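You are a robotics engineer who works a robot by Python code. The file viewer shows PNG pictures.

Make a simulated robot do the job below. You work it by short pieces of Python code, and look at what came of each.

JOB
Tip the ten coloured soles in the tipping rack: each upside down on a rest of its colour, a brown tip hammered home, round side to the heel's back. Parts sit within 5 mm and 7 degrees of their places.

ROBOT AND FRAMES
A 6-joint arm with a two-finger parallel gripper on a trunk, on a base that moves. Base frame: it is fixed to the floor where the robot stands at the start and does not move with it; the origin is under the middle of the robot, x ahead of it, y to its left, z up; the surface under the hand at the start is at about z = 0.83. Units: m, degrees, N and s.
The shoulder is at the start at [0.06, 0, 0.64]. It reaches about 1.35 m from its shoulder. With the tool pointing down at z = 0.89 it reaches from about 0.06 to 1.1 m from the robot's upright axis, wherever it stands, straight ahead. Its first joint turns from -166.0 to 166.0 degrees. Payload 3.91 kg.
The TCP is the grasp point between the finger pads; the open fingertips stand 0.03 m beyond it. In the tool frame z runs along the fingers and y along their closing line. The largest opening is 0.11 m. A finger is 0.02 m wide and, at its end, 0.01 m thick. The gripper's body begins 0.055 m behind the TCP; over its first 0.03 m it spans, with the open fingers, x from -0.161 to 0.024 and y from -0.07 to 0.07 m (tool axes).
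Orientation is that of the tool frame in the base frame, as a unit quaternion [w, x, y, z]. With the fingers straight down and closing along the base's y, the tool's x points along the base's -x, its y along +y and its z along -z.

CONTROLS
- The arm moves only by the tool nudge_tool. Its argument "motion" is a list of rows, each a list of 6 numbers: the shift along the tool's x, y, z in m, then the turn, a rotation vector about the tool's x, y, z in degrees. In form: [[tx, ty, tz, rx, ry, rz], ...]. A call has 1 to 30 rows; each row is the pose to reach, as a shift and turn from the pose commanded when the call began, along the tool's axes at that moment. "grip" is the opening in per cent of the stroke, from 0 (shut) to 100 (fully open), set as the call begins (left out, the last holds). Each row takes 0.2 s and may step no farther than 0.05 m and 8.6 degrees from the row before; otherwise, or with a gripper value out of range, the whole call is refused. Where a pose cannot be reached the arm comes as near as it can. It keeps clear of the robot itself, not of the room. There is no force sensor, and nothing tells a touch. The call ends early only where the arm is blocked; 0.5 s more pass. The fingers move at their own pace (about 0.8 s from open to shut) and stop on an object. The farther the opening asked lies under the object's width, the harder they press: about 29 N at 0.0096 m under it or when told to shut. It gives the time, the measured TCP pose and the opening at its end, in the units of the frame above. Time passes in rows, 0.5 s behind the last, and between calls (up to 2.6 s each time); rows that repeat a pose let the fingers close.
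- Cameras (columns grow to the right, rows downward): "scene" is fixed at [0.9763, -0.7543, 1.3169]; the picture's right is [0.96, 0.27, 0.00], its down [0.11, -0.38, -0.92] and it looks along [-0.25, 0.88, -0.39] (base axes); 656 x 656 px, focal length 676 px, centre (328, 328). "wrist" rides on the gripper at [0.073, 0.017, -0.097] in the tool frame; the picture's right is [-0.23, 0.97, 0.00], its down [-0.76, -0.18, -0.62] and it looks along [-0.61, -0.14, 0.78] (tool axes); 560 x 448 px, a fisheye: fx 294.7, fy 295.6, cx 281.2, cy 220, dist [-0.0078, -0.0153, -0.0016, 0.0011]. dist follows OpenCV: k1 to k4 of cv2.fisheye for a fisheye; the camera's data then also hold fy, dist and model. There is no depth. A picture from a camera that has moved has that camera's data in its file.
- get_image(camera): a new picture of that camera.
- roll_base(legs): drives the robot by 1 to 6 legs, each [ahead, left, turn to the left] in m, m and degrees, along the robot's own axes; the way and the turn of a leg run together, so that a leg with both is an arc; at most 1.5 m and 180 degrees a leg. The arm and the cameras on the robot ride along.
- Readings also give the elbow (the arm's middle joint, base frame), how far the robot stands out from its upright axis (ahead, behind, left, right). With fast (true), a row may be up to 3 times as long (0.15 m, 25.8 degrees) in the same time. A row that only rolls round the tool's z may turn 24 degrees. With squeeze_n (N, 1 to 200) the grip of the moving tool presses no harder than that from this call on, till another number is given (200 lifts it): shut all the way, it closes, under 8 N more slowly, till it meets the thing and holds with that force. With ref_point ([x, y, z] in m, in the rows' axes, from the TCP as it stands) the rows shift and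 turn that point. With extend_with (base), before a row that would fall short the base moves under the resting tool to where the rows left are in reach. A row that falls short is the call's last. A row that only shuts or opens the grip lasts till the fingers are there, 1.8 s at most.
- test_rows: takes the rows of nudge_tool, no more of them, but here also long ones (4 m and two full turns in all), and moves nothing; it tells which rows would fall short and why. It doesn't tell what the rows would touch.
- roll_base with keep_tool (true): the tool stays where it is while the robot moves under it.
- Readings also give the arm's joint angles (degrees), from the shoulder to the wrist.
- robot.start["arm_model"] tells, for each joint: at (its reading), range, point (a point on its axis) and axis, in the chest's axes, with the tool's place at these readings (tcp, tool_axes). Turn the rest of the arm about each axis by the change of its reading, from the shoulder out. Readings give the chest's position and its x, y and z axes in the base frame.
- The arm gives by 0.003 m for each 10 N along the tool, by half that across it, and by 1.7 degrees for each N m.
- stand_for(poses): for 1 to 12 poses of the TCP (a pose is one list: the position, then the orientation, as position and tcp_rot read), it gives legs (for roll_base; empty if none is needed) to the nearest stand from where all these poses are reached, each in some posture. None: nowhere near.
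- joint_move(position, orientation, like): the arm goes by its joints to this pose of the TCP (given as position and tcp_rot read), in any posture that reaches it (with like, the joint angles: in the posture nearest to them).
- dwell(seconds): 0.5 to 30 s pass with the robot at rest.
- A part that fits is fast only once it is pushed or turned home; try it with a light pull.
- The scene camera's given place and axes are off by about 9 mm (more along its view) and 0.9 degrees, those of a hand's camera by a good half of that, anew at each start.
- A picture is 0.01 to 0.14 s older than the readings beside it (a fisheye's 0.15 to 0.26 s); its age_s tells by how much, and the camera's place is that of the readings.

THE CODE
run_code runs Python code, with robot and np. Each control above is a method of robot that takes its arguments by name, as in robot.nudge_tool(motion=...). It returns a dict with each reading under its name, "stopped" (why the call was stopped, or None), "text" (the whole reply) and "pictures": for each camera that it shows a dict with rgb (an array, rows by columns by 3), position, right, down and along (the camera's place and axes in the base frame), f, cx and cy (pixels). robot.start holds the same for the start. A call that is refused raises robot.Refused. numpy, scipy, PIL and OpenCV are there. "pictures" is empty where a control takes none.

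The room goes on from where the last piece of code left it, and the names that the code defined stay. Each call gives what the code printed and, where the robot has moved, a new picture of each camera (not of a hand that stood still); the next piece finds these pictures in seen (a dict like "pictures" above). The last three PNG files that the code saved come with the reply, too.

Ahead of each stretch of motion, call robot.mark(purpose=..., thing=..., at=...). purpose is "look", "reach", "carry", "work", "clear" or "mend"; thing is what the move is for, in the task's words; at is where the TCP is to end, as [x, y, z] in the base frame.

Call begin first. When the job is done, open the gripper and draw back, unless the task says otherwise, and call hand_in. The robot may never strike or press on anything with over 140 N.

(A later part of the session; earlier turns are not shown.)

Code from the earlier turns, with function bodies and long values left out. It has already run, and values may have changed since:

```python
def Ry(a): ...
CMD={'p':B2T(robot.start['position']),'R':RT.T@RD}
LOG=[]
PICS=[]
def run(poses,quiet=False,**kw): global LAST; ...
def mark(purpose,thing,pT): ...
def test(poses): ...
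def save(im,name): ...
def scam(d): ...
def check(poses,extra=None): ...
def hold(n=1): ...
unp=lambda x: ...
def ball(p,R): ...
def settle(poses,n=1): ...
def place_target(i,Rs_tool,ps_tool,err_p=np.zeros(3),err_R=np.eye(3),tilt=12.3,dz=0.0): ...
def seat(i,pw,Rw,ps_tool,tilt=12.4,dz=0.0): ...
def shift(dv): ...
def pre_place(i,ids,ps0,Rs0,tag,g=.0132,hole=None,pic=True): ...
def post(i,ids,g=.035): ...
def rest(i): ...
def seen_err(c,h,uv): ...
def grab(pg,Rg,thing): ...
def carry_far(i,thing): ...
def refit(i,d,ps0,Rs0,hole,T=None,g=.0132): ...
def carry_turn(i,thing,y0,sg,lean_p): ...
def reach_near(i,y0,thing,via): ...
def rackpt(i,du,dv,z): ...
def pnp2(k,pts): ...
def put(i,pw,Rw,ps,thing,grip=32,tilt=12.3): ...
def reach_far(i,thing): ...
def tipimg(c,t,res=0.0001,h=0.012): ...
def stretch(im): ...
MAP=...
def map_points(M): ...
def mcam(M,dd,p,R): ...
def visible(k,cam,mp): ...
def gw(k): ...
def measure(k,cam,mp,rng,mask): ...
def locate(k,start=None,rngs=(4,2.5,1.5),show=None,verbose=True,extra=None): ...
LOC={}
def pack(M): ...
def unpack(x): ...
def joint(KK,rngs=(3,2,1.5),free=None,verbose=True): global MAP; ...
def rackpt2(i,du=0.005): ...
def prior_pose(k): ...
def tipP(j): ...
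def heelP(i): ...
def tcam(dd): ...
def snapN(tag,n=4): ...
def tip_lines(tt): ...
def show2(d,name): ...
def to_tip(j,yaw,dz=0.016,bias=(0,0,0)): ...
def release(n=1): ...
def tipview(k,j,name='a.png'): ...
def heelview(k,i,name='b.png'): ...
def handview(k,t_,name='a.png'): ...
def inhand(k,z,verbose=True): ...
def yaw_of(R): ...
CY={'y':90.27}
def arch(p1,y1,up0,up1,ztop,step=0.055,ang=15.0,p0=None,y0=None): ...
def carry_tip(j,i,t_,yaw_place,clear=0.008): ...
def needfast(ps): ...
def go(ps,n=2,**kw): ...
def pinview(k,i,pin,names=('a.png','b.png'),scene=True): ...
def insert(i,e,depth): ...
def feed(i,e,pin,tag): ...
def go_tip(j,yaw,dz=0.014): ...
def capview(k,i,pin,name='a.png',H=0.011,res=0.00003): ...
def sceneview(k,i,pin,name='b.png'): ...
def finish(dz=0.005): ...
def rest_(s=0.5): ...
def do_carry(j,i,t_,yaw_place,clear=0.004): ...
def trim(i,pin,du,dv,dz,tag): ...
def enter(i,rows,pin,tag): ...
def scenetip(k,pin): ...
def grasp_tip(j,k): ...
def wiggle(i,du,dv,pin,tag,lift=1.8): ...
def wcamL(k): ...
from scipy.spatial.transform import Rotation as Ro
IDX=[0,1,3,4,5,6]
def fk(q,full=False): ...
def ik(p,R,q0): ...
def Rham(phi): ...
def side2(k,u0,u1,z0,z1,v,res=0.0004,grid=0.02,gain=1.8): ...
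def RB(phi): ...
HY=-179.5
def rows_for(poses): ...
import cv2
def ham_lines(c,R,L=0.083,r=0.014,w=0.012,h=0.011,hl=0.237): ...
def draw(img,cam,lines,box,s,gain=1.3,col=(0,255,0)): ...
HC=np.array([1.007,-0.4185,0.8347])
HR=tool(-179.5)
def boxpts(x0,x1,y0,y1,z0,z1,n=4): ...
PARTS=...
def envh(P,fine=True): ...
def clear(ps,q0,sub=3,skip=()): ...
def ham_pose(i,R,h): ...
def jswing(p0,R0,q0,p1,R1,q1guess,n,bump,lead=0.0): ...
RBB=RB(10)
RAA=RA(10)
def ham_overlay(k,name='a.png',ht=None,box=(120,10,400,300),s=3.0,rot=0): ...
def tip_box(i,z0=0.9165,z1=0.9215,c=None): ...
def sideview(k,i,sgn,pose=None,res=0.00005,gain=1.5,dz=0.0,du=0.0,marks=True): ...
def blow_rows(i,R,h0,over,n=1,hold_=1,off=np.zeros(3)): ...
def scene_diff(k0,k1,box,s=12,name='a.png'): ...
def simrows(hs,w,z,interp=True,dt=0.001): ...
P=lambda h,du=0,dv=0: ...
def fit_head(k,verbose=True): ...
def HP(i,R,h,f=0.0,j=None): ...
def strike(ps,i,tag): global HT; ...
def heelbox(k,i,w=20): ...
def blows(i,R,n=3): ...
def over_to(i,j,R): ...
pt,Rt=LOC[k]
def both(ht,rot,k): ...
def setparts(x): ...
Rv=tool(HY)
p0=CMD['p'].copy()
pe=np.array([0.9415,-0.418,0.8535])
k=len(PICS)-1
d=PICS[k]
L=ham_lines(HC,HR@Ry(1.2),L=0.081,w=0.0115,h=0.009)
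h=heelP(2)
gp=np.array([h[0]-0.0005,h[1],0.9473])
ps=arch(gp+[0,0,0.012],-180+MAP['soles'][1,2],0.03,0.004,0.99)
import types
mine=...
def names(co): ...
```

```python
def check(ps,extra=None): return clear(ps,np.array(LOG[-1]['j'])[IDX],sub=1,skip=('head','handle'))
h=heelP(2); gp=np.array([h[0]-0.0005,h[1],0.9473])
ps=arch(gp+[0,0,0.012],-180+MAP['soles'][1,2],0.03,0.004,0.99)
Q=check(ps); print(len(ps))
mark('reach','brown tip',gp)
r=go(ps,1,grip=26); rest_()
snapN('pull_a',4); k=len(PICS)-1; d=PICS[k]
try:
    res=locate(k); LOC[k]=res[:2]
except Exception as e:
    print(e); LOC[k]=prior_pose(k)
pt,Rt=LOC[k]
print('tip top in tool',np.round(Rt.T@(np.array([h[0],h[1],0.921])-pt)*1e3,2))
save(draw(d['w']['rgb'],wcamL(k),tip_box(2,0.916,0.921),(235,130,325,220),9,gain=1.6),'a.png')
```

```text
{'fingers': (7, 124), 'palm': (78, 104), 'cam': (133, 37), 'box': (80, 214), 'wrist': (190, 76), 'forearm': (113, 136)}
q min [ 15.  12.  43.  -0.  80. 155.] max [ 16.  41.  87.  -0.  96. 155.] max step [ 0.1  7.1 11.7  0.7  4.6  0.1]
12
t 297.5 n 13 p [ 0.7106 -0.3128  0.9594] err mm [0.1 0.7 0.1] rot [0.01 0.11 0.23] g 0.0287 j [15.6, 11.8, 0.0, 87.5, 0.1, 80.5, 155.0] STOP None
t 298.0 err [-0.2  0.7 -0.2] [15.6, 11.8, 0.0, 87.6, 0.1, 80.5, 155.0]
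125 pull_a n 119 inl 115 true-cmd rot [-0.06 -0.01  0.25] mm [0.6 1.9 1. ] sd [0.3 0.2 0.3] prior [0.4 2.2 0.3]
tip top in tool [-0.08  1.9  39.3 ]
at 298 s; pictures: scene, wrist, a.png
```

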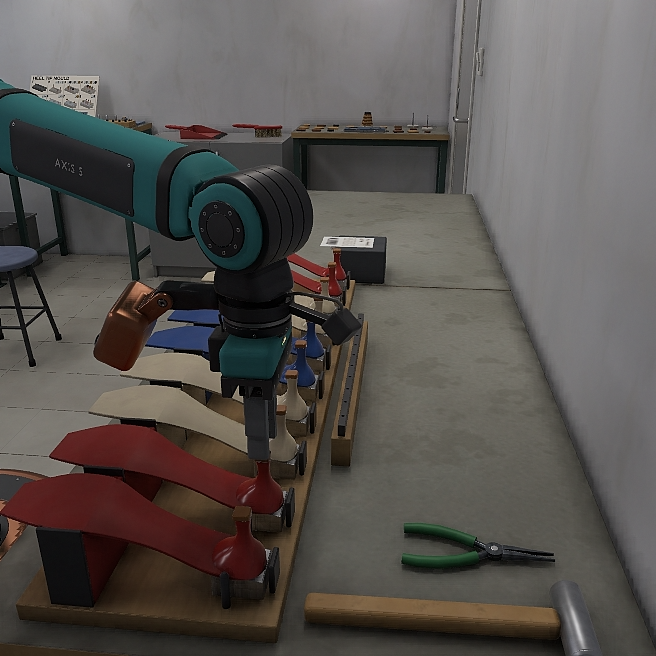

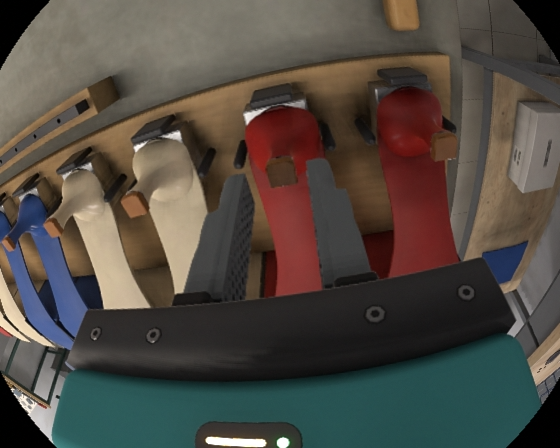

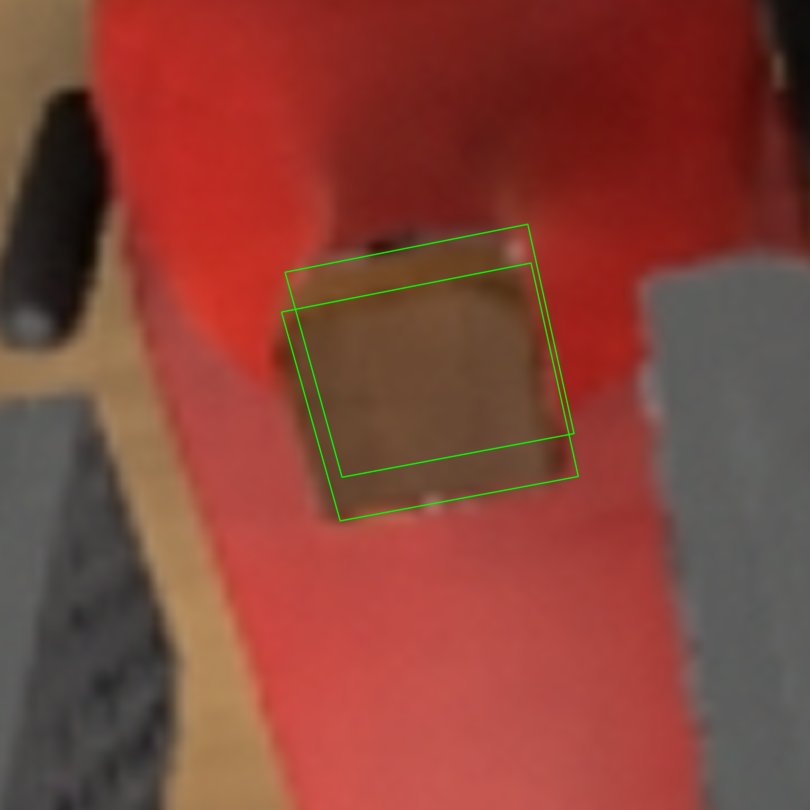

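```python
p0=CMD['p'].copy(); R0=CMD['R'].copy(); dl=np.array([-0.0002,-0.0008,-0.0127])
mark('reach','brown tip',p0+dl)
run(settle([(p0+dl*0.4,R0),(p0+dl*0.85,R0),(p0+dl,R0)],1))
run(hold(1),grip=0)
snapN('pull_g',4); kg=len(PICS)-1
p1=CMD['p'].copy()
mark('look','brown tip',p1+[0,0,0.004])
run(settle([(p1+[0,0,0.002],R0),(p1+[0,0,0.004],R0)],1)); rest_()
snapN('pull_u',4); k=len(PICS)-1
scene_diff(kg,k,(215,430,305,540),s=5,name='a.png')
a=draw(PICS[kg]['w']['rgb'],tcam(PICS[k]),[],(225,80,335,220),6,gain=1.6); b=draw(PICS[k]['w']['rgb'],tcam(PICS[k]),[],(225,80,335,220),6,gain=1.6)
save(np.hstack([a,b]),'b.png')
```

```text
t 298.9 n 4 p [ 0.7093 -0.315   0.9464] err mm [-0.9 -0.8 -0.2] rot [0.01 0.11 0.23] g 0.0287 j [15.7, 12.0, 0.0, 88.7, 0.1, 79.2, 154.8] STOP None
t 299.4 n 1 p [ 0.7095 -0.3129  0.9471] err mm [-0.8  1.3  0.5] rot [ 0.01  0.11 -0.23] g 0.0138 j [15.8, 11.9, 0.0, 88.6, 0.1, 79.3, 155.3] STOP None
t 300.3 n 3 p [ 0.7126 -0.3139  0.9492] err mm [ 2.3  0.3 -1.4] rot [ 0.12  0.1  -0.23] g 0.0138 j [15.7, 12.0, 0.0, 88.2, 0.1, 79.7, 155.4] STOP None
t 300.8 err [ 2.4  0.3 -1.4] [15.7, 12.0, 0.0, 88.2, 0.1, 79.7, 155.4]
at 301 s; pictures: scene, wrist, a.png, b.png
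```

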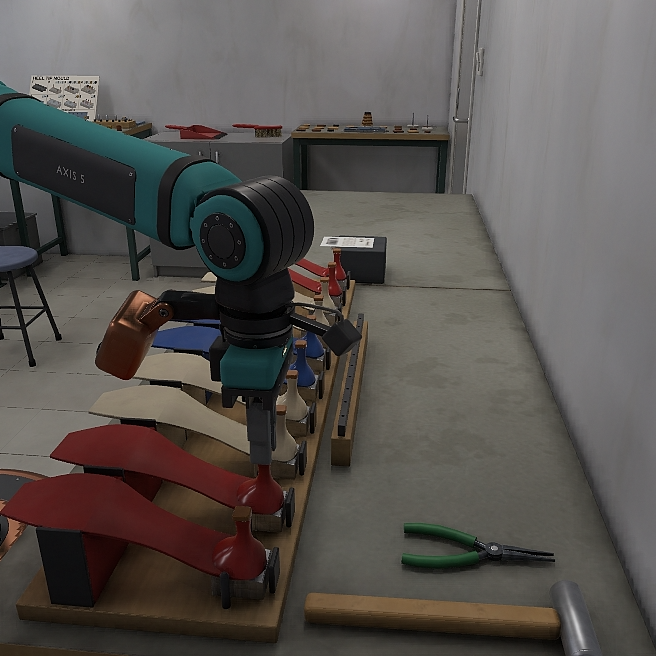

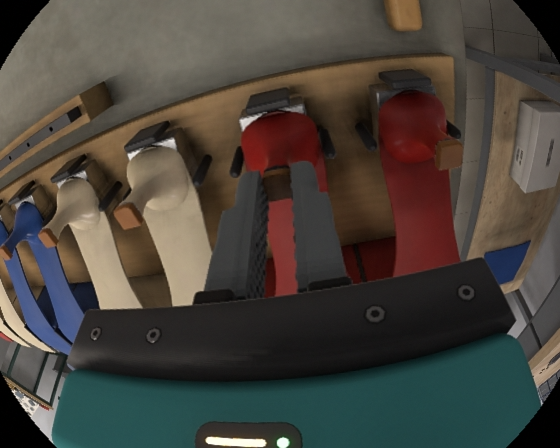

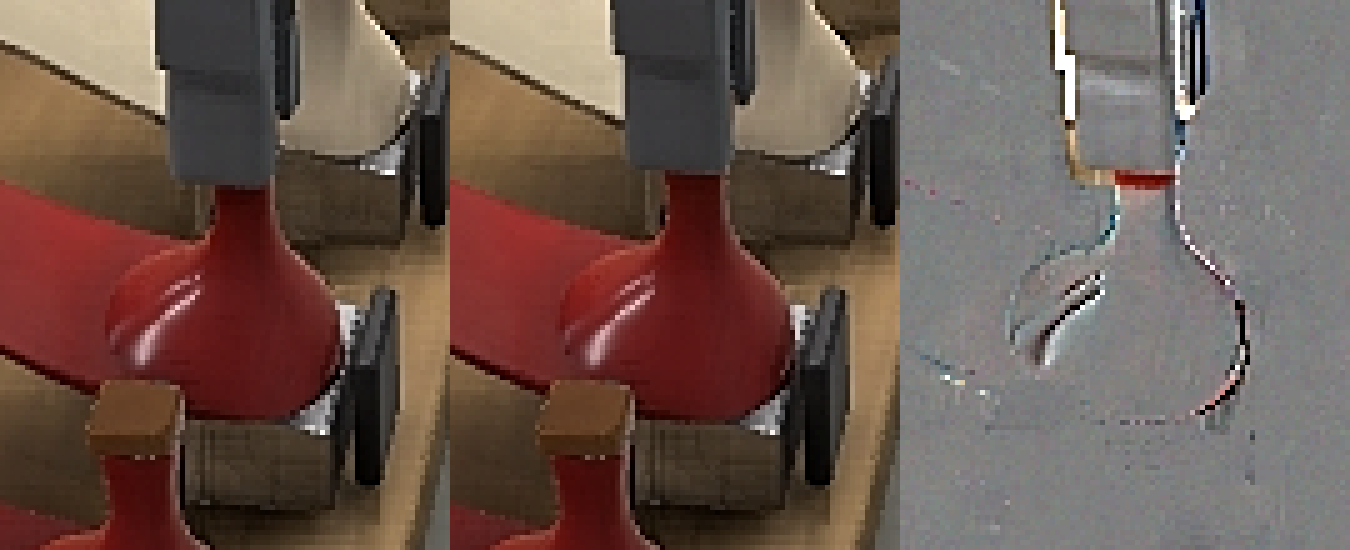

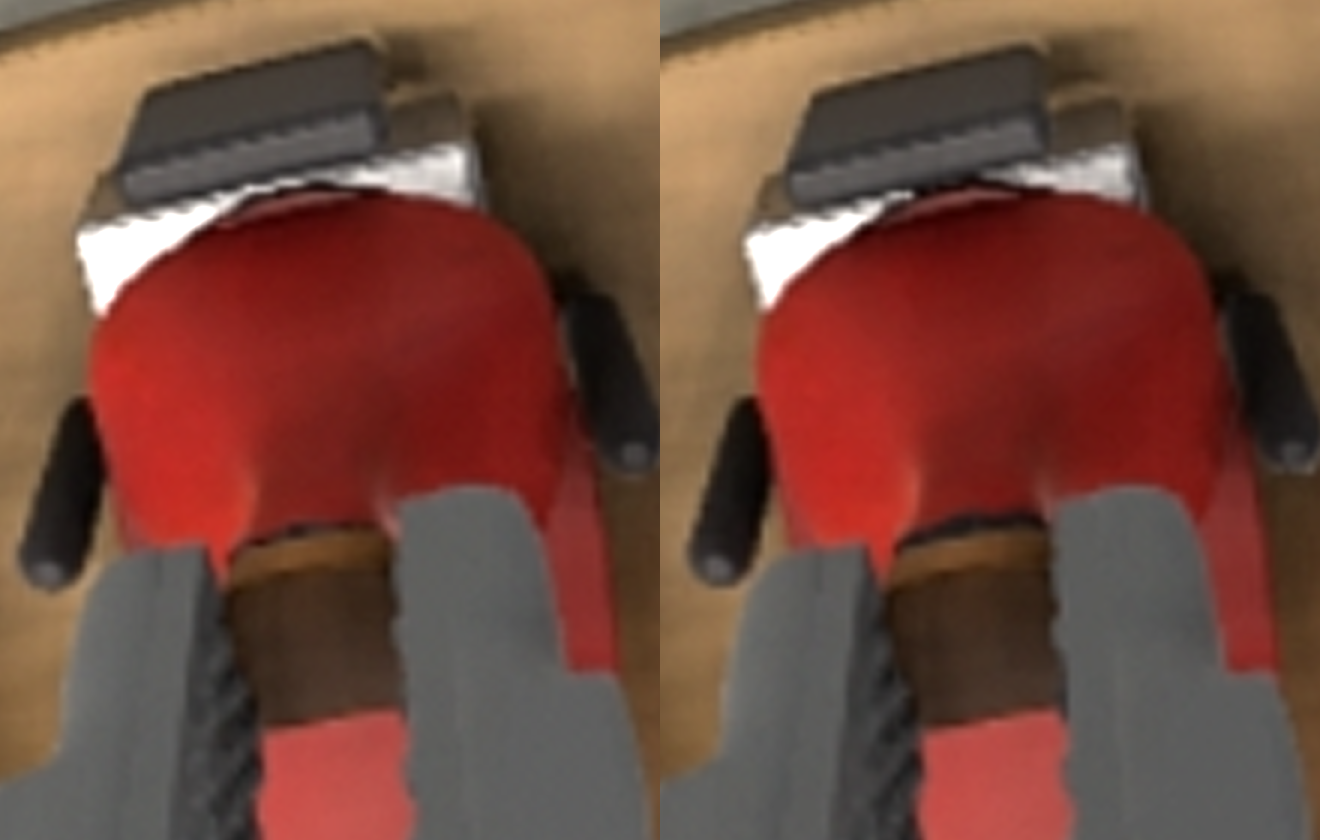

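```python
mark('mend','brown tip',p1)
run(settle([(p1+[-0.0007,0,0.0015],R0),(p1+[-0.0008,0,-0.0005],R0)],1))
release()
HG=np.array([1.0075-0.062,-0.4182,0.8535])
CY['y']=-180
ps=arch(HG+[0,0,0.02],HY,0.012,0.02,0.985)
Q=check(ps)
mark('reach','hammer',HG)
r=go(ps,1,grip=42); rest_()
snapN('ham_a2',3); k=len(PICS)-1; d=PICS[k]; LOC[k]=prior_pose(k)
L=ham_lines(HC+[0.0005,0,0],HR@Ry(1.2),L=0.081,w=0.0115,h=0.009)
save(draw(d['w']['rgb'],wcamL(k),L,(110,0,390,290),3),'a.png')
scene_diff(124,k,heelbox(k,2),name='b.png')
print(LOC[k][0])
```

```text
t 301.6 n 3 p [ 0.7102 -0.3153  0.9455] err mm [ 0.7 -1.  -0.6] rot [ 0.    0.   -0.23] g 0.0138 j [15.8, 11.9, 0.0, 88.8, 0.2, 79.2, 155.2] STOP None
t 302.2 n 1 p [ 0.7099 -0.3154  0.945 ] err mm [ 0.4 -1.2 -1.1] rot [ 0.11 -0.01 -0.23] g 0.0259 j [15.8, 11.9, 0.0, 88.8, 0.2, 79.2, 155.2] STOP None
{'fingers': (3, 120), 'palm': (83, 100), 'cam': (143, 33), 'box': (82, 210), 'wrist': (199, 72), 'forearm': (117, 132)}
q min [ 15.  12.  43.  -0.  80. 155.] max [ 16.  42.  88.  -0.  97. 155.] max step [ 0.2  6.8 11.1  0.2  4.3  0.1]
t 305.0 n 13 p [ 0.9462 -0.4198  0.8721] err mm [ 0.7 -1.6 -1.4] rot [0.25 0.21 0.02] g 0.0459 j [15.4, 40.9, 0.0, 51.2, 0.1, 87.8, 154.6] STOP None
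t 305.5 err [ 0.7 -1.6 -1.2] [15.4, 40.9, 0.0, 51.1, 0.1, 87.8, 154.6]
[ 0.9465 -0.4182  0.873 ]
at 306 s; pictures: scene, wrist, a.png, b.png
```

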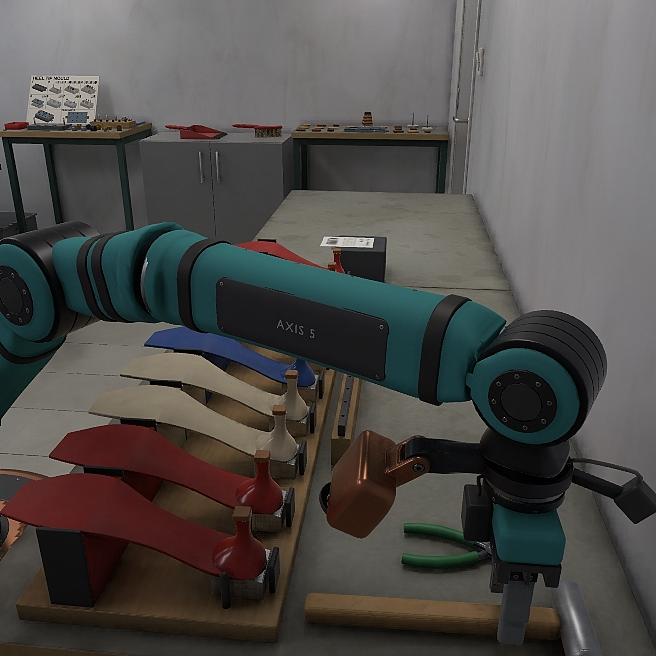

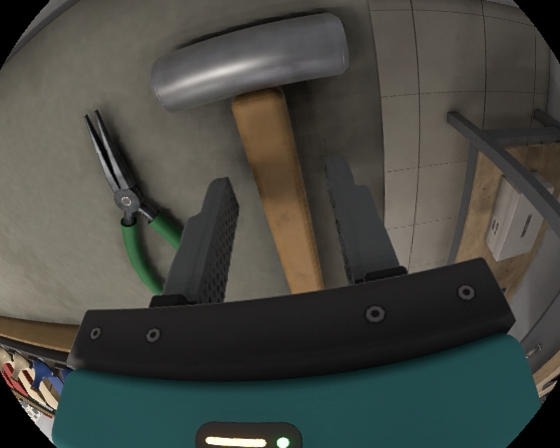

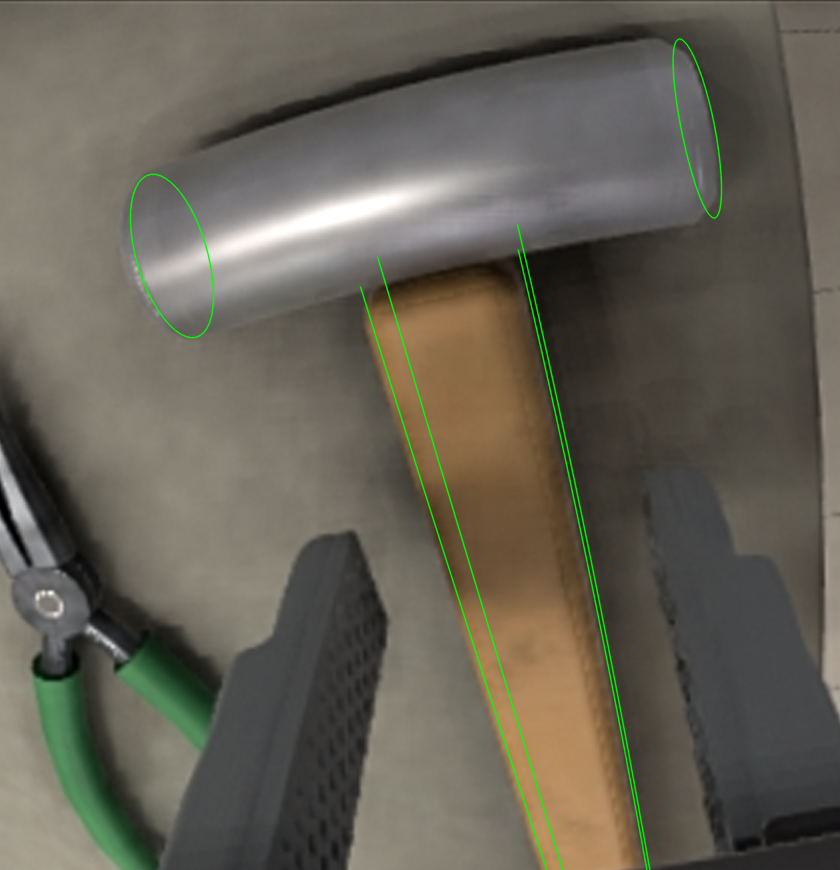

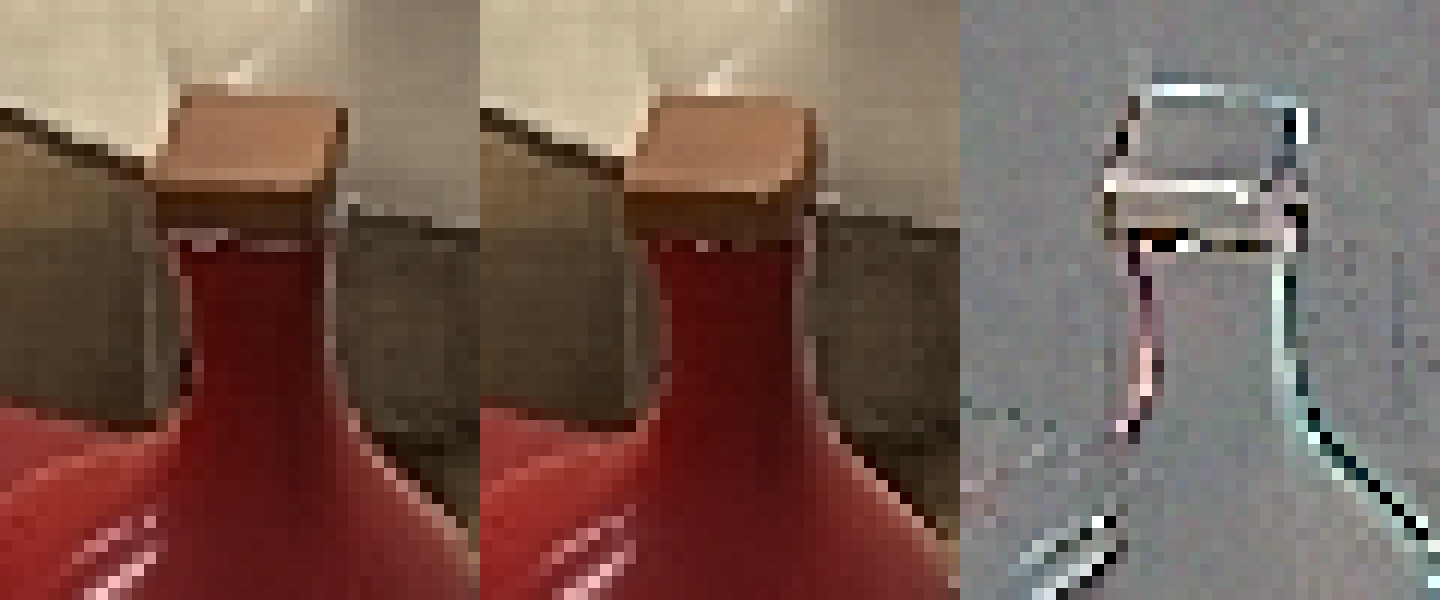

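```python
MAP['soles'][1,0]-=0.0007
p0=CMD['p'].copy(); R0=CMD['R'].copy()
dl=np.array([0,0.0005,-0.020])
mark('reach','hammer',p0+dl)
run(settle([(p0+dl*f,R0) for f in (0.35,0.82,1.0)],1))
run(hold(1),grip=0)
snapN('ham_g2',3); k=len(PICS)-1; d=PICS[k]; LOC[k]=prior_pose(k)
x=fit_head(k)+0.0129; print(x)
HT=np.array([x,0,0.0187]); setparts(x)
ham_overlay(k,'a.png',box=(110,0,390,290),rot=1.2)
qn=np.array(LOG[-1]['j'])[IDX]
p0=CMD['p'].copy()
def jswing2(p0,R0,q0,p1,R1,q1guess,n,bump,shape,first=0.7):
    qa,_=ik(p0,R0,q0); qb,_=ik(p1,R1,np.array(q1guess,float))
    w=np.minimum(1,np.minimum(np.arange(n)+first,n-np.arange(n)-0.4)/3.0); s=np.cumsum(w)/w.sum()
    out=[]
    for x in s:
        p,R=fk(qa+(qb-qa)*np.array(shape(x))); out.append((p+np.array(bump)*4*x*(1-x),R))
    out[-1]=(p1,R1)
    return out
up=[(p0+[0,0,z],R0) for z in (0.006,0.024,0.052)]
sw=jswing2(up[-1][0],R0,qn,ham_pose(10,RAA,0.06),RAA,[-26,22,95,93,84,-27],23,[0.0,0,0.11],lambda x:[x,x,x,x**1.8,x,1-(1-x)**1.25],first=1.2)
Q=clear(up+sw,qn,sub=1)
for p,R in sw[::2]: print(np.round(p,3),np.round(R[:,0],2),np.round(R[:,2],2))
print(robot.test_rows(motion=rows_for(up+sw))['text'][:200])
```

```text
t 306.5 n 4 p [ 0.9466 -0.4192  0.8525] err mm [ 1.1 -1.5 -1. ] rot [0.25 0.21 0.02] g 0.0459 j [15.4, 40.7, 0.0, 53.6, 0.1, 85.6, 154.6] STOP None
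t 307.0 n 1 p [ 0.947  -0.4192  0.8528] err mm [ 1.5 -1.5 -0.7] rot [0.25 0.21 0.02] g 0.0234 j [15.4, 40.8, 0.0, 53.4, 0.1, 85.7, 154.6] STOP None
0.0614
{'head': (-8, 31), 'handle': (-3, 27), 'fingers': (9, 80), 'palm': (75, 45), 'cam': (113, 12), 'box': (77, -4), 'wrist': (102, 48), 'forearm': (106, 111)}
q min [-26.  21.  46.  -0.  84. -21.] max [ 15.  42.  90.  92.  99. 155.] max step [ 2.   1.3  3.5  7.4  3.2 10.3]
[ 0.948 -0.404  0.913] [ 1.   0.1 -0. ] [-0.  0. -1.]
[ 0.957 -0.339  0.94 ] [0.89 0.46 0.  ] [-0.02  0.03 -1.  ]
[ 0.963 -0.258  0.964] [0.63 0.78 0.06] [-0.02  0.1  -0.99]
[ 0.962 -0.172  0.981] [0.27 0.95 0.18] [-0.03  0.19 -0.98]
[ 0.954 -0.082  0.993] [-0.11  0.94  0.31] [-0.05  0.31 -0.95]
[0.938 0.01  1.001] [-0.45  0.79  0.42] [-0.08  0.44 -0.9 ]
[0.915 0.101 1.006] [-0.71  0.53  0.47] [-0.11  0.58 -0.81]
[0.886 0.189 1.012] [-0.87  0.24  0.43] [-0.15  0.71 -0.68]
[0.852 0.271 1.016] [-0.95 -0.01  0.32] [-0.18  0.84 -0.52]
[0.817 0.343 1.021] [-0.98 -0.15  0.16] [-0.2   0.93 -0.31]
[0.785 0.399 1.023] [-0.98 -0.18  0.02] [-0.19  0.98 -0.09]
[0.773 0.417 1.022] [-0.98 -0.17  0.  ] [-0.17  0.98  0.  ]
every row is in reach
at 307 s; pictures: scene, wrist, a.png
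```

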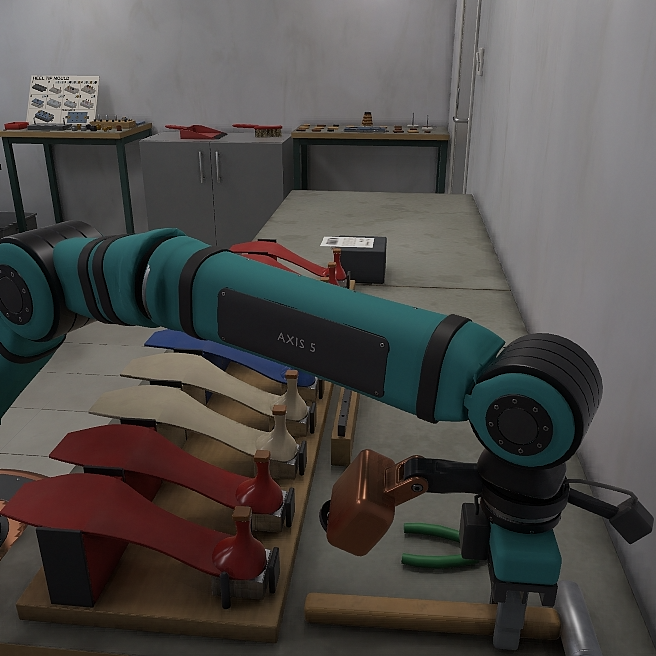

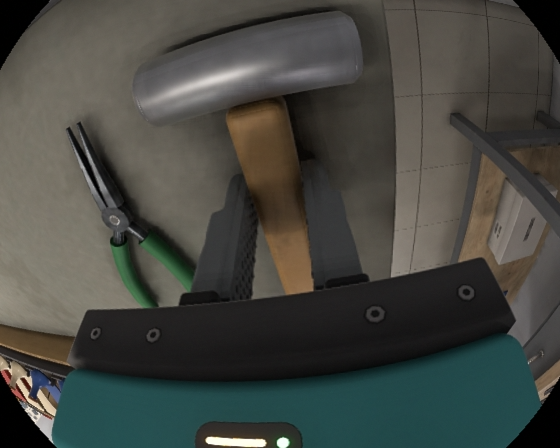

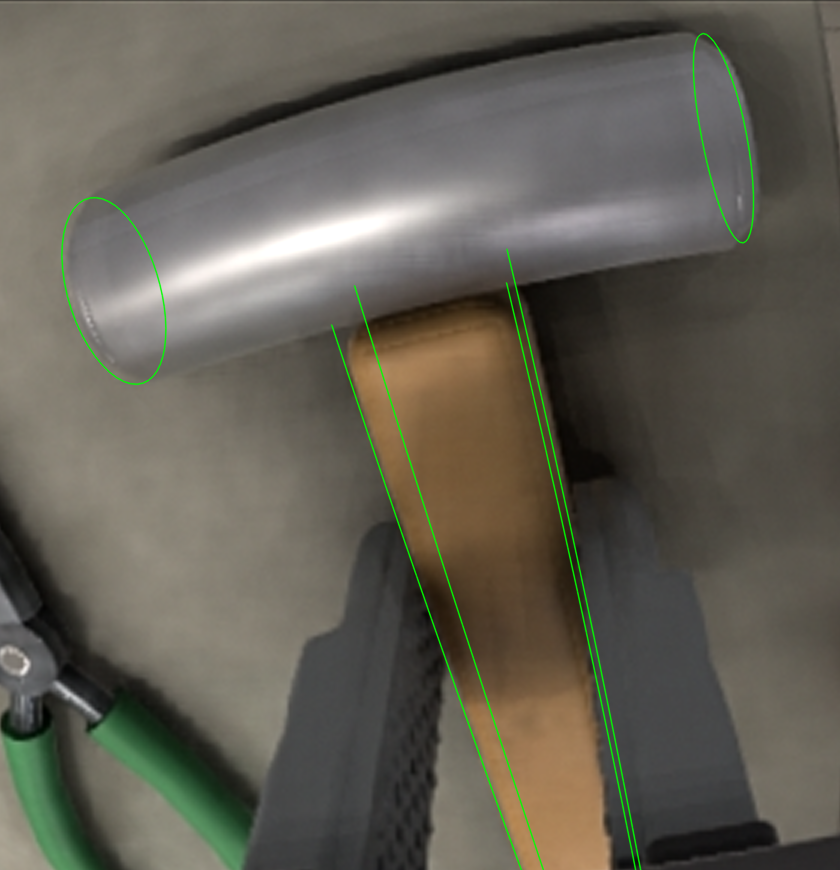

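```python
print(len(up),len(sw))
for p,R in up+sw: print(np.round(p,3), np.round(R[:,2],2), np.round(R[:,0],2))
print(LOG[-1]['j'])
print(RAA,RBB)
print({k:(v.min(0),v.max(0)) for k,v in PARTS.items()})
```

```text
3 23
[ 0.946 -0.418  0.86 ] [ 0.  0. -1.] [1.   0.01 0.  ]
[ 0.946 -0.418  0.878] [ 0.  0. -1.] [1.   0.01 0.  ]
[ 0.946 -0.418  0.906] [ 0.  0. -1.] [1.   0.01 0.  ]
[ 0.948 -0.404  0.913] [-0.  0. -1.] [ 1.   0.1 -0. ]
[ 0.952 -0.377  0.925] [-0.01  0.01 -1.  ] [ 0.97  0.25 -0.01]
[ 0.957 -0.339  0.94 ] [-0.02  0.03 -1.  ] [0.89 0.46 0.  ]
[ 0.961 -0.299  0.953] [-0.02  0.06 -1.  ] [0.77 0.63 0.02]
[ 0.963 -0.258  0.964] [-0.02  0.1  -0.99] [0.63 0.78 0.06]
[ 0.964 -0.216  0.973] [-0.03  0.14 -0.99] [0.45 0.88 0.11]
[ 0.962 -0.172  0.981] [-0.03  0.19 -0.98] [0.27 0.95 0.18]
[ 0.959 -0.127  0.987] [-0.04  0.25 -0.97] [0.07 0.97 0.24]
[ 0.954 -0.082  0.993] [-0.05  0.31 -0.95] [-0.11  0.94  0.31]
[ 0.947 -0.036  0.997] [-0.06  0.37 -0.93] [-0.29  0.88  0.37]
[0.938 0.01  1.001] [-0.08  0.44 -0.9 ] [-0.45  0.79  0.42]
[0.928 0.055 1.004] [-0.09  0.51 -0.86] [-0.59  0.66  0.46]
[0.915 0.101 1.006] [-0.11  0.58 -0.81] [-0.71  0.53  0.47]
[0.901 0.146 1.009] [-0.13  0.65 -0.75] [-0.8   0.38  0.46]
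[0.886 0.189 1.012] [-0.15  0.71 -0.68] [-0.87  0.24  0.43]
[0.869 0.231 1.014] [-0.16  0.78 -0.61] [-0.92  0.11  0.38]
[0.852 0.271 1.016] [-0.18  0.84 -0.52] [-0.95 -0.01  0.32]
[0.834 0.308 1.019] [-0.19  0.89 -0.42] [-0.97 -0.09  0.24]
[0.817 0.343 1.021] [-0.2   0.93 -0.31] [-0.98 -0.15  0.16]
[0.799 0.374 1.022] [-0.19  0.96 -0.2 ] [-0.98 -0.18  0.08]
[0.785 0.399 1.023] [-0.19  0.98 -0.09] [-0.98 -0.18  0.02]
[0.776 0.412 1.023] [-0.18  0.98 -0.02] [-0.98 -0.18  0.  ]
[0.773 0.417 1.022] [-0.17  0.98  0.  ] [-0.98 -0.17  0.  ]
[15.4, 40.8, 0.0, 53.4, 0.1, 85.7, 154.6]
[[-0.9848  0.     -0.1736]
 [-0.1736  0.      0.9848]
 [ 0.      1.      0.    ]] [[-0.9848 -0.     -0.1736]
 [ 0.1736  0.     -0.9848]
 [ 0.     -1.      0.    ]]
{'head': (array([ 0.0474, -0.041 ,  0.    ]), array([0.0754, 0.041 , 0.033 ])), 'handle': (array([-0.1766, -0.012 ,  0.008 ]), array([0.0494, 0.012 , 0.042 ])), 'fingers': (array([-0.01 , -0.03 , -0.055]), array([0.01, 0.03, 0.03])), 'palm': (array([-0.045, -0.057, -0.1  ]), array([ 0.03 ,  0.057, -0.05 ])), 'cam': (array([ 0.058, -0.002, -0.14 ]), array([ 0.097,  0.04 , -0.09 ])), 'box': (array([-0.167, -0.055, -0.135]), array([-0.08 ,  0.045, -0.052]))}
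at 307 s; pictures: none, as the robot has not moved
```

```python
print([(i,d.get('tag')) for i,d in enumerate(PICS)][-40:])
d=PICS[-1]
im=robot.get_image(camera='scene')['pictures']['scene']['rgb']
save(cv2.resize(im,None,fx=2,fy=2,interpolation=cv2.INTER_CUBIC),'a.png')
im=robot.get_image(camera='wrist')['pictures']['wrist']['rgb']
save(cv2.resize(im,None,fx=2,fy=2,interpolation=cv2.INTER_CUBIC),'b.png')
```

```text
[(90, 't9a'), (91, 't9g'), (92, 'h9a'), (93, 'h9b'), (94, 'h9c'), (95, 'h9d'), (96, 't10a'), (97, 't10g'), (98, 'h10a'), (99, 'h10b'), (100, 'h10c'), (101, 'h10d'), (102, 'ham_a'), (103, 'ham_g'), (104, 'ham_up'), (105, 'B1'), (106, 'blow1_end'), (107, 'B1b'), (108, 'B1c'), (109, 'B1d'), (110, 'B1e'), (111, 'B1f'), (112, 'rise'), (113, 'top'), (114, 'B1g'), (115, 'B1h'), (116, 'B1press'), (117, 'B1i'), (118, 'B2'), (119, 'B3'), (120, 'B4'), (121, 'B5'), (122, 'B5s'), (123, 'ham_back'), (124, 'ham_down'), (125, 'pull_a'), (126, 'pull_g'), (127, 'pull_u'), (128, 'ham_a2'), (129, 'ham_g2')]
at 307 s; pictures: a.png, b.png
```

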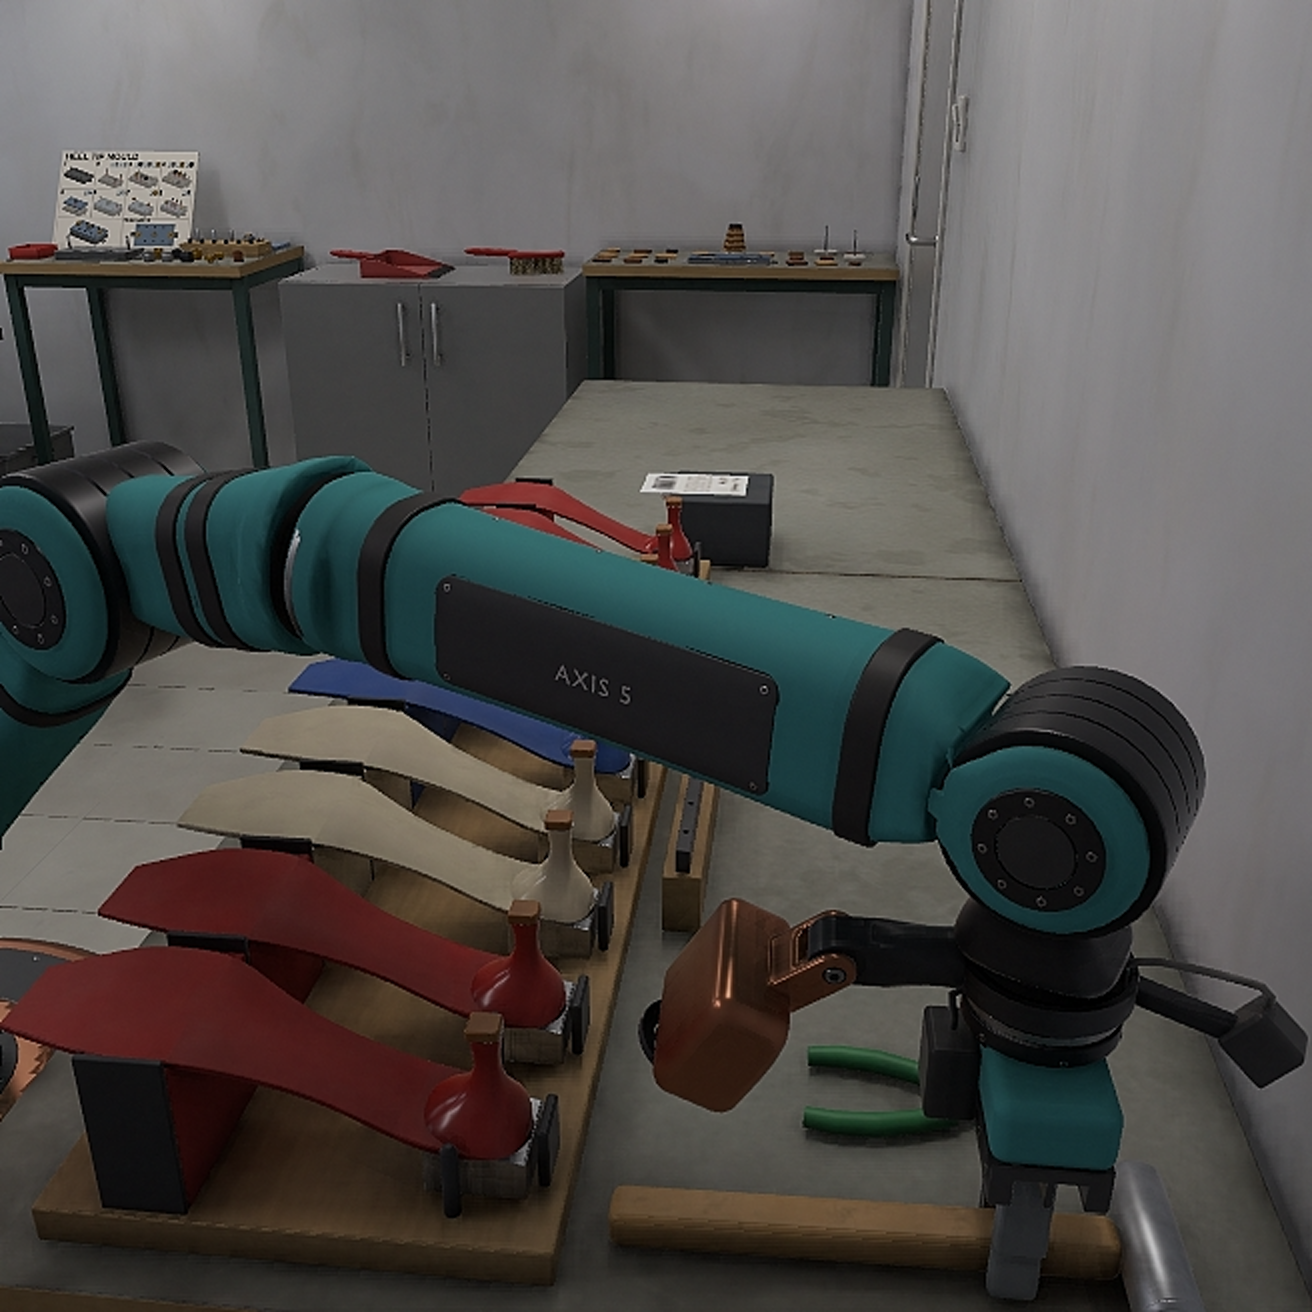

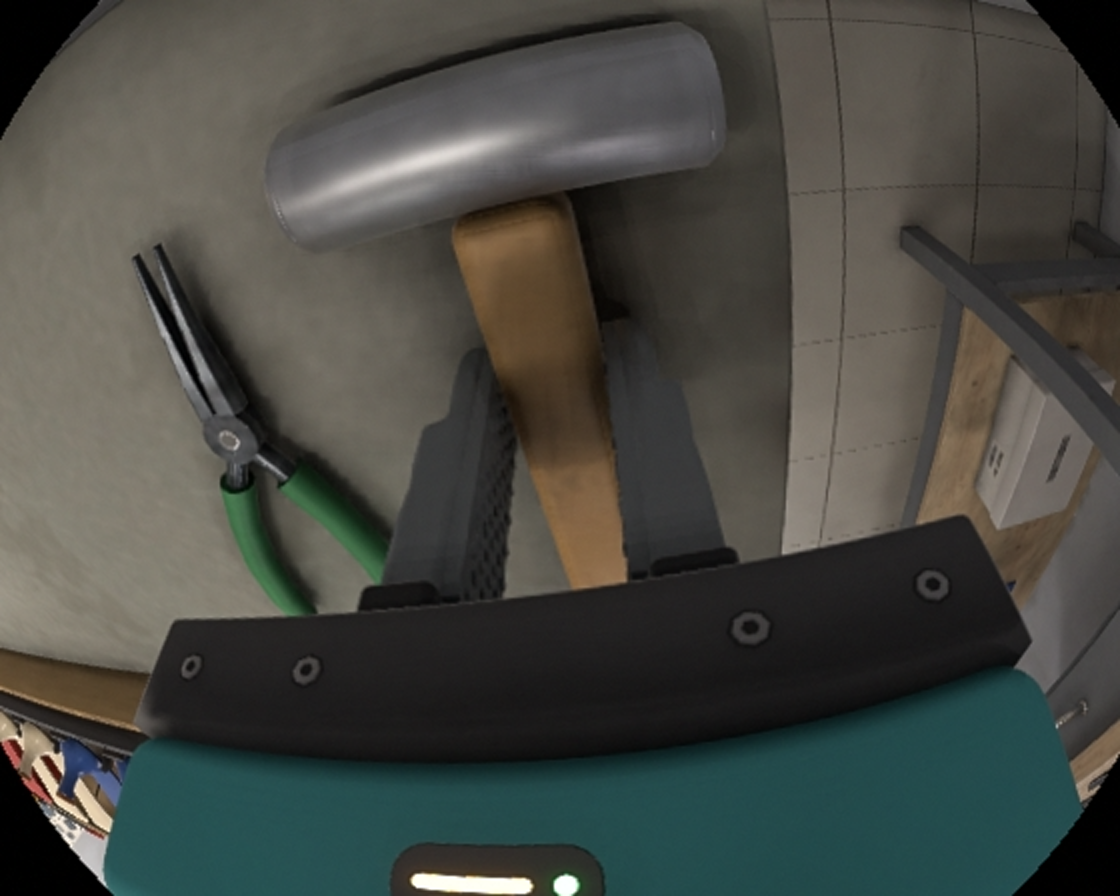

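```python
def crop(k,i,w=22,s=12):
    x0,y0,x1,y1=heelbox(k,i,w); a=PICS[k]['s']['rgb'][y0:y1,x0:x1].astype(float)
    return cv2.resize(np.clip(a*1.7,0,255).astype(np.uint8),None,fx=s,fy=s,interpolation=cv2.INTER_CUBIC)
save(np.hstack([crop(129,1),crop(129,2),crop(129,3)]),'a.png')
save(np.hstack([cv2.resize(PICS[k]['w']['rgb'][60:330,130:430],None,fx=2,fy=2,interpolation=cv2.INTER_CUBIC) for k in (125,126,127)]),'b.png')
save(cv2.resize(PICS[116]['w']['rgb'],None,fx=2,fy=2,interpolation=cv2.INTER_CUBIC),'c.png')
```

```text
at 307 s; pictures: a.png, b.png, c.png
```

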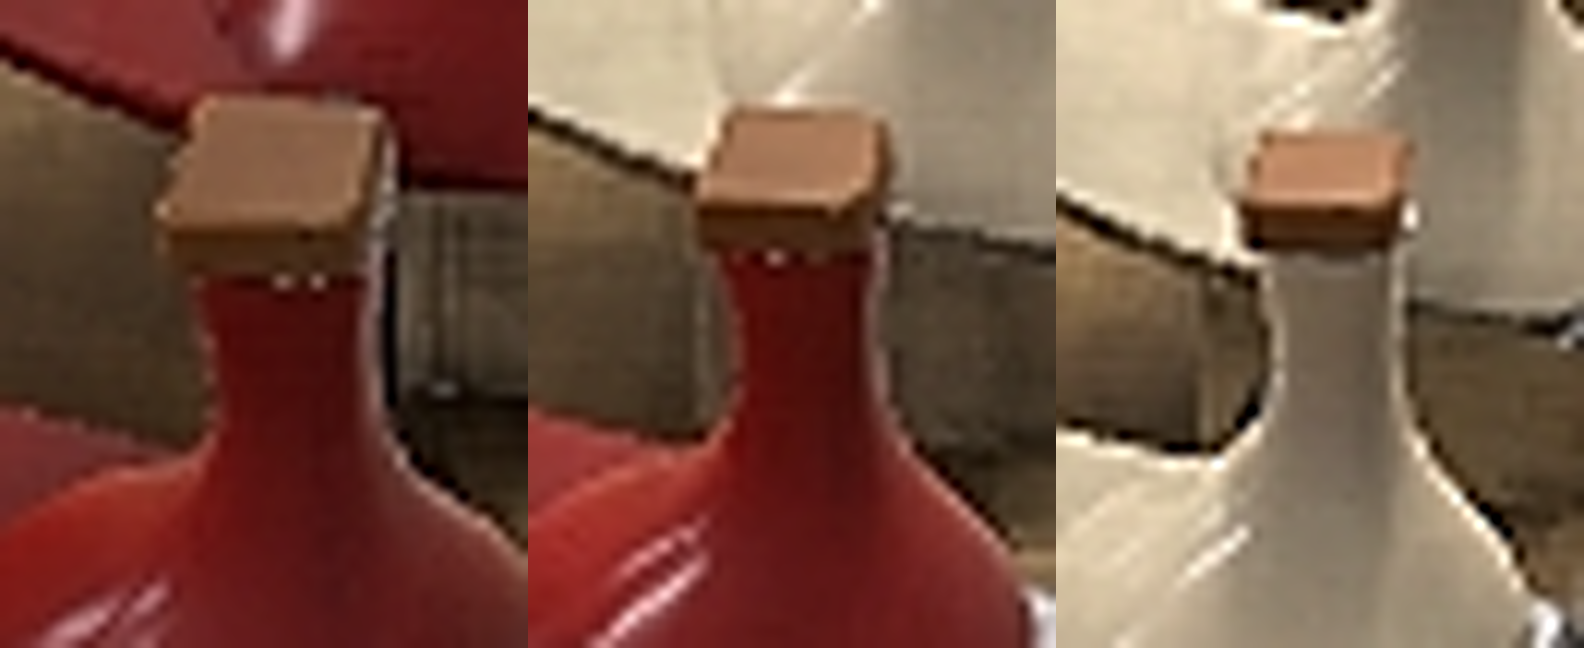

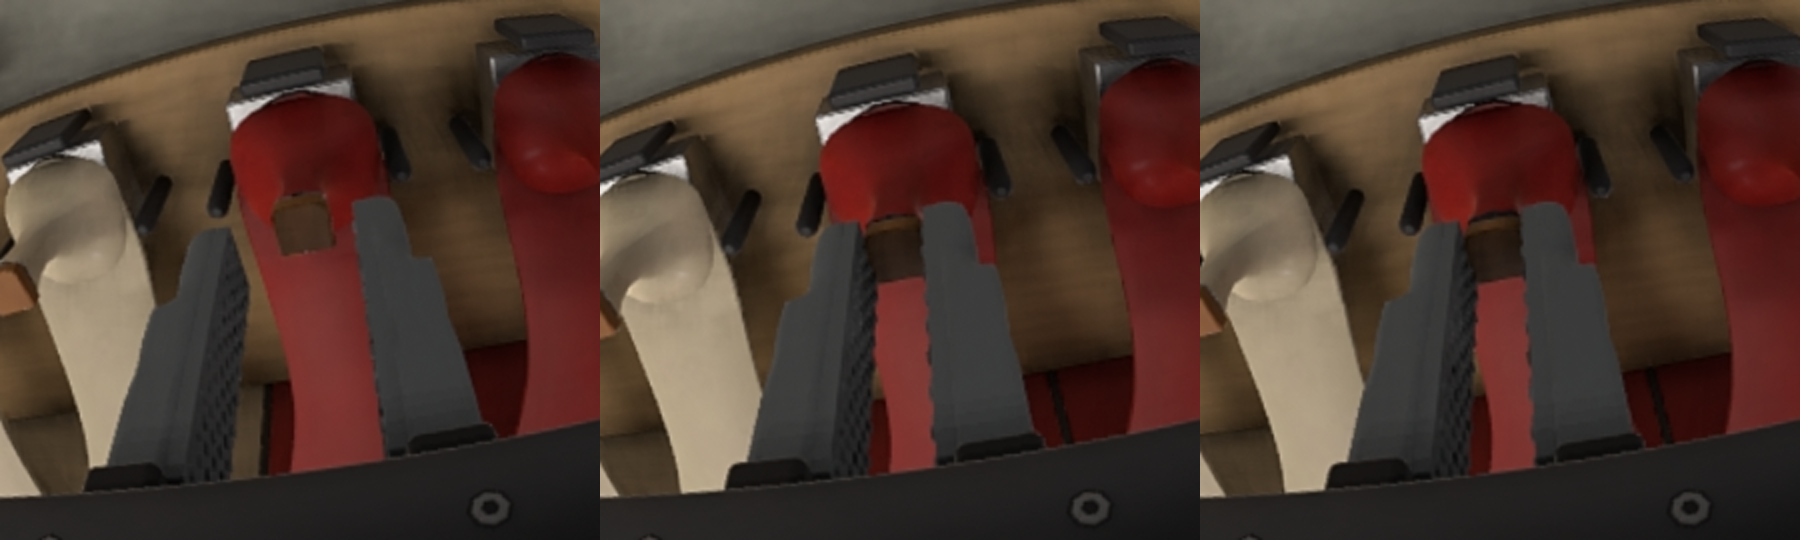

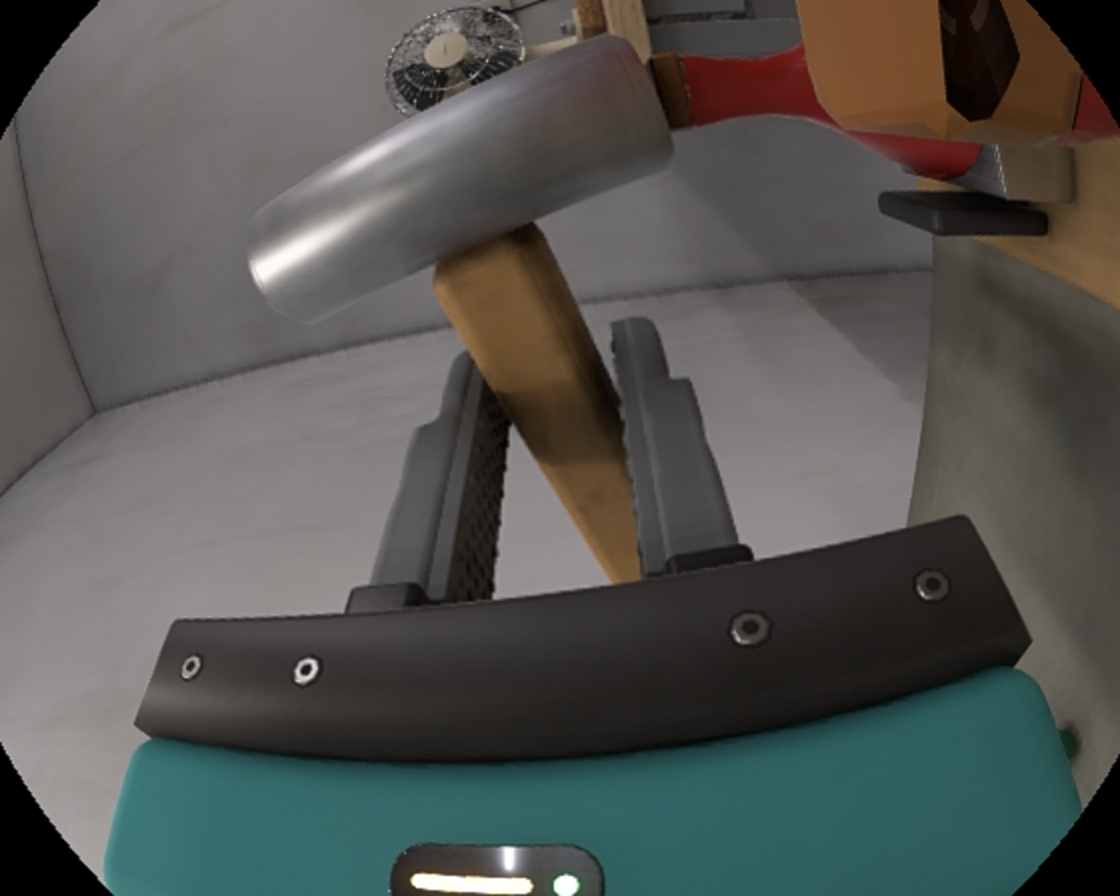

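```python
q0=np.array(LOG[-1]['j'])[IDX]; print(q0)
setparts(HT[0])
p_start=CMD['p'].copy(); R_start=CMD['R'].copy()
upn=[(p_start+np.array(d),R_start) for d in ([0,0,0.006],[-0.003,0,0.024],[-0.012,0,0.052])]
tgt=ham_pose(10,RAA,0.06)
for bump in [(-0.08,0,0.08),(-0.10,0,0.10),(-0.13,0,0.10),(-0.15,0,0.12)]:
    s_,qb=jswing(upn[-1][0],R_start,q0,tgt,RAA,[-26,22,95,93,84,-27],20,bump)
    print(bump, np.round(qb))
    sv=dict(CMD); CMD['p']=upn[-1][0]
    Q=clear(s_,q0)
    CMD.update(sv)
    st=[np.linalg.norm(b[0]-a[0]) for a,b in zip([upn[-1]]+s_[:-1],s_)]
    an=[np.degrees(Ro.from_matrix(b[1]@a[1].T).magnitude()) for a,b in zip([upn[-1]]+s_[:-1],s_)]
    print(np.round(max(st),3),np.round(max(an),1))
```

```text
[ 15.4  40.8  53.4   0.1  85.7 154.6]
(-0.08, 0, 0.08) [-26.  21.  90.  92.  84. -21.]
{'head': (39, 62), 'handle': (33, 93), 'fingers': (43, 128), 'palm': (122, 100), 'cam': (111, 44), 'box': (89, 90), 'wrist': (102, 84), 'forearm': (98, 145)}
q min [-26.  19.  51.   1.  84. -21.] max [ 15.  39.  90.  92.  91. 152.] max step [ 2.7  2.7  3.4  5.4  4.3 10.9]
0.061 13.4
(-0.1, 0, 0.1) [-26.  21.  90.  92.  84. -21.]
{'head': (39, 66), 'handle': (37, 93), 'fingers': (44, 132), 'palm': (93, 109), 'cam': (112, 45), 'box': (79, 104), 'wrist': (102, 85), 'forearm': (97, 145)}
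q min [-26.  17.  51.   1.  84. -21.] max [ 15.  39.  90.  92.  91. 152.] max step [ 2.7  3.   3.7  5.4  4.3 11.1]
0.062 13.4
(-0.13, 0, 0.1) [-26.  21.  90.  92.  84. -21.]
{'head': (39, 67), 'handle': (-9, 94), 'fingers': (44, 133), 'palm': (90, 112), 'cam': (118, 46), 'box': (63, 115), 'wrist': (102, 85), 'forearm': (97, 146)}
q min [-26.  14.  51.   1.  83. -21.] max [ 15.  39.  90.  92.  90. 152.] max step [ 2.8  3.6  4.6  5.4  4.2 10.9]
0.063 13.4
(-0.15, 0, 0.12) [-26.  21.  90.  92.  84. -21.]
{'head': (40, 67), 'handle': (-9, 94), 'fingers': (45, 133), 'palm': (91, 113), 'cam': (120, 46), 'box': (71, 115), 'wrist': (102, 85), 'forearm': (97, 146)}
q min [-26.  13.  52.   1.  83. -21.] max [ 15.  39.  90.  92.  91. 152.] max step [ 2.9  4.   4.8  5.4  4.2 11.2]
0.065 13.4
at 307 s; pictures: none, as the robot has not moved
```

```python
s_,qb=jswing(upn[-1][0],R_start,q0,tgt,RAA,[-26,22,95,93,84,-27],22,(-0.08,0,0.09))
ps=upn+s_
Q=clear(ps,q0)
r=test(ps)
mark('carry','hammer',tgt)
r=go(ps,1)
rest_()
snapN('A10',4); k=len(PICS)-1; LOC[k]=prior_pose(k)
print('head x',fit_head(k)+0.0129)
save(cv2.resize(PICS[k]['w']['rgb'],None,fx=2,fy=2,interpolation=cv2.INTER_CUBIC),'a.png')
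```

```text
{'head': (-12, 55), 'handle': (-7, 81), 'fingers': (5, 120), 'palm': (71, 100), 'cam': (116, 33), 'box': (73, 90), 'wrist': (102, 72), 'forearm': (97, 132)}
q min [-26.  19.  50.  -0.  84. -21.] max [ 16.  41.  90.  92.  91. 155.] max step [2.4 2.4 3.  4.8 2.2 9.9]
every row is in reach
t 312.7 n 26 p [0.7741 0.418  1.0219] err mm [ 0.7  1.2 -0.6] rot [-0.16 -0.65  0.03] g 0.0234 j [-26.1, 20.5, 0.0, 90.4, 92.2, 83.6, -21.8] STOP None
t 313.2 err [ 0.4  0.8 -0.8] [-26.1, 20.5, 0.0, 90.5, 92.4, 83.7, -21.5]
head x 0.0614
at 313 s; pictures: scene, wrist, a.png
```

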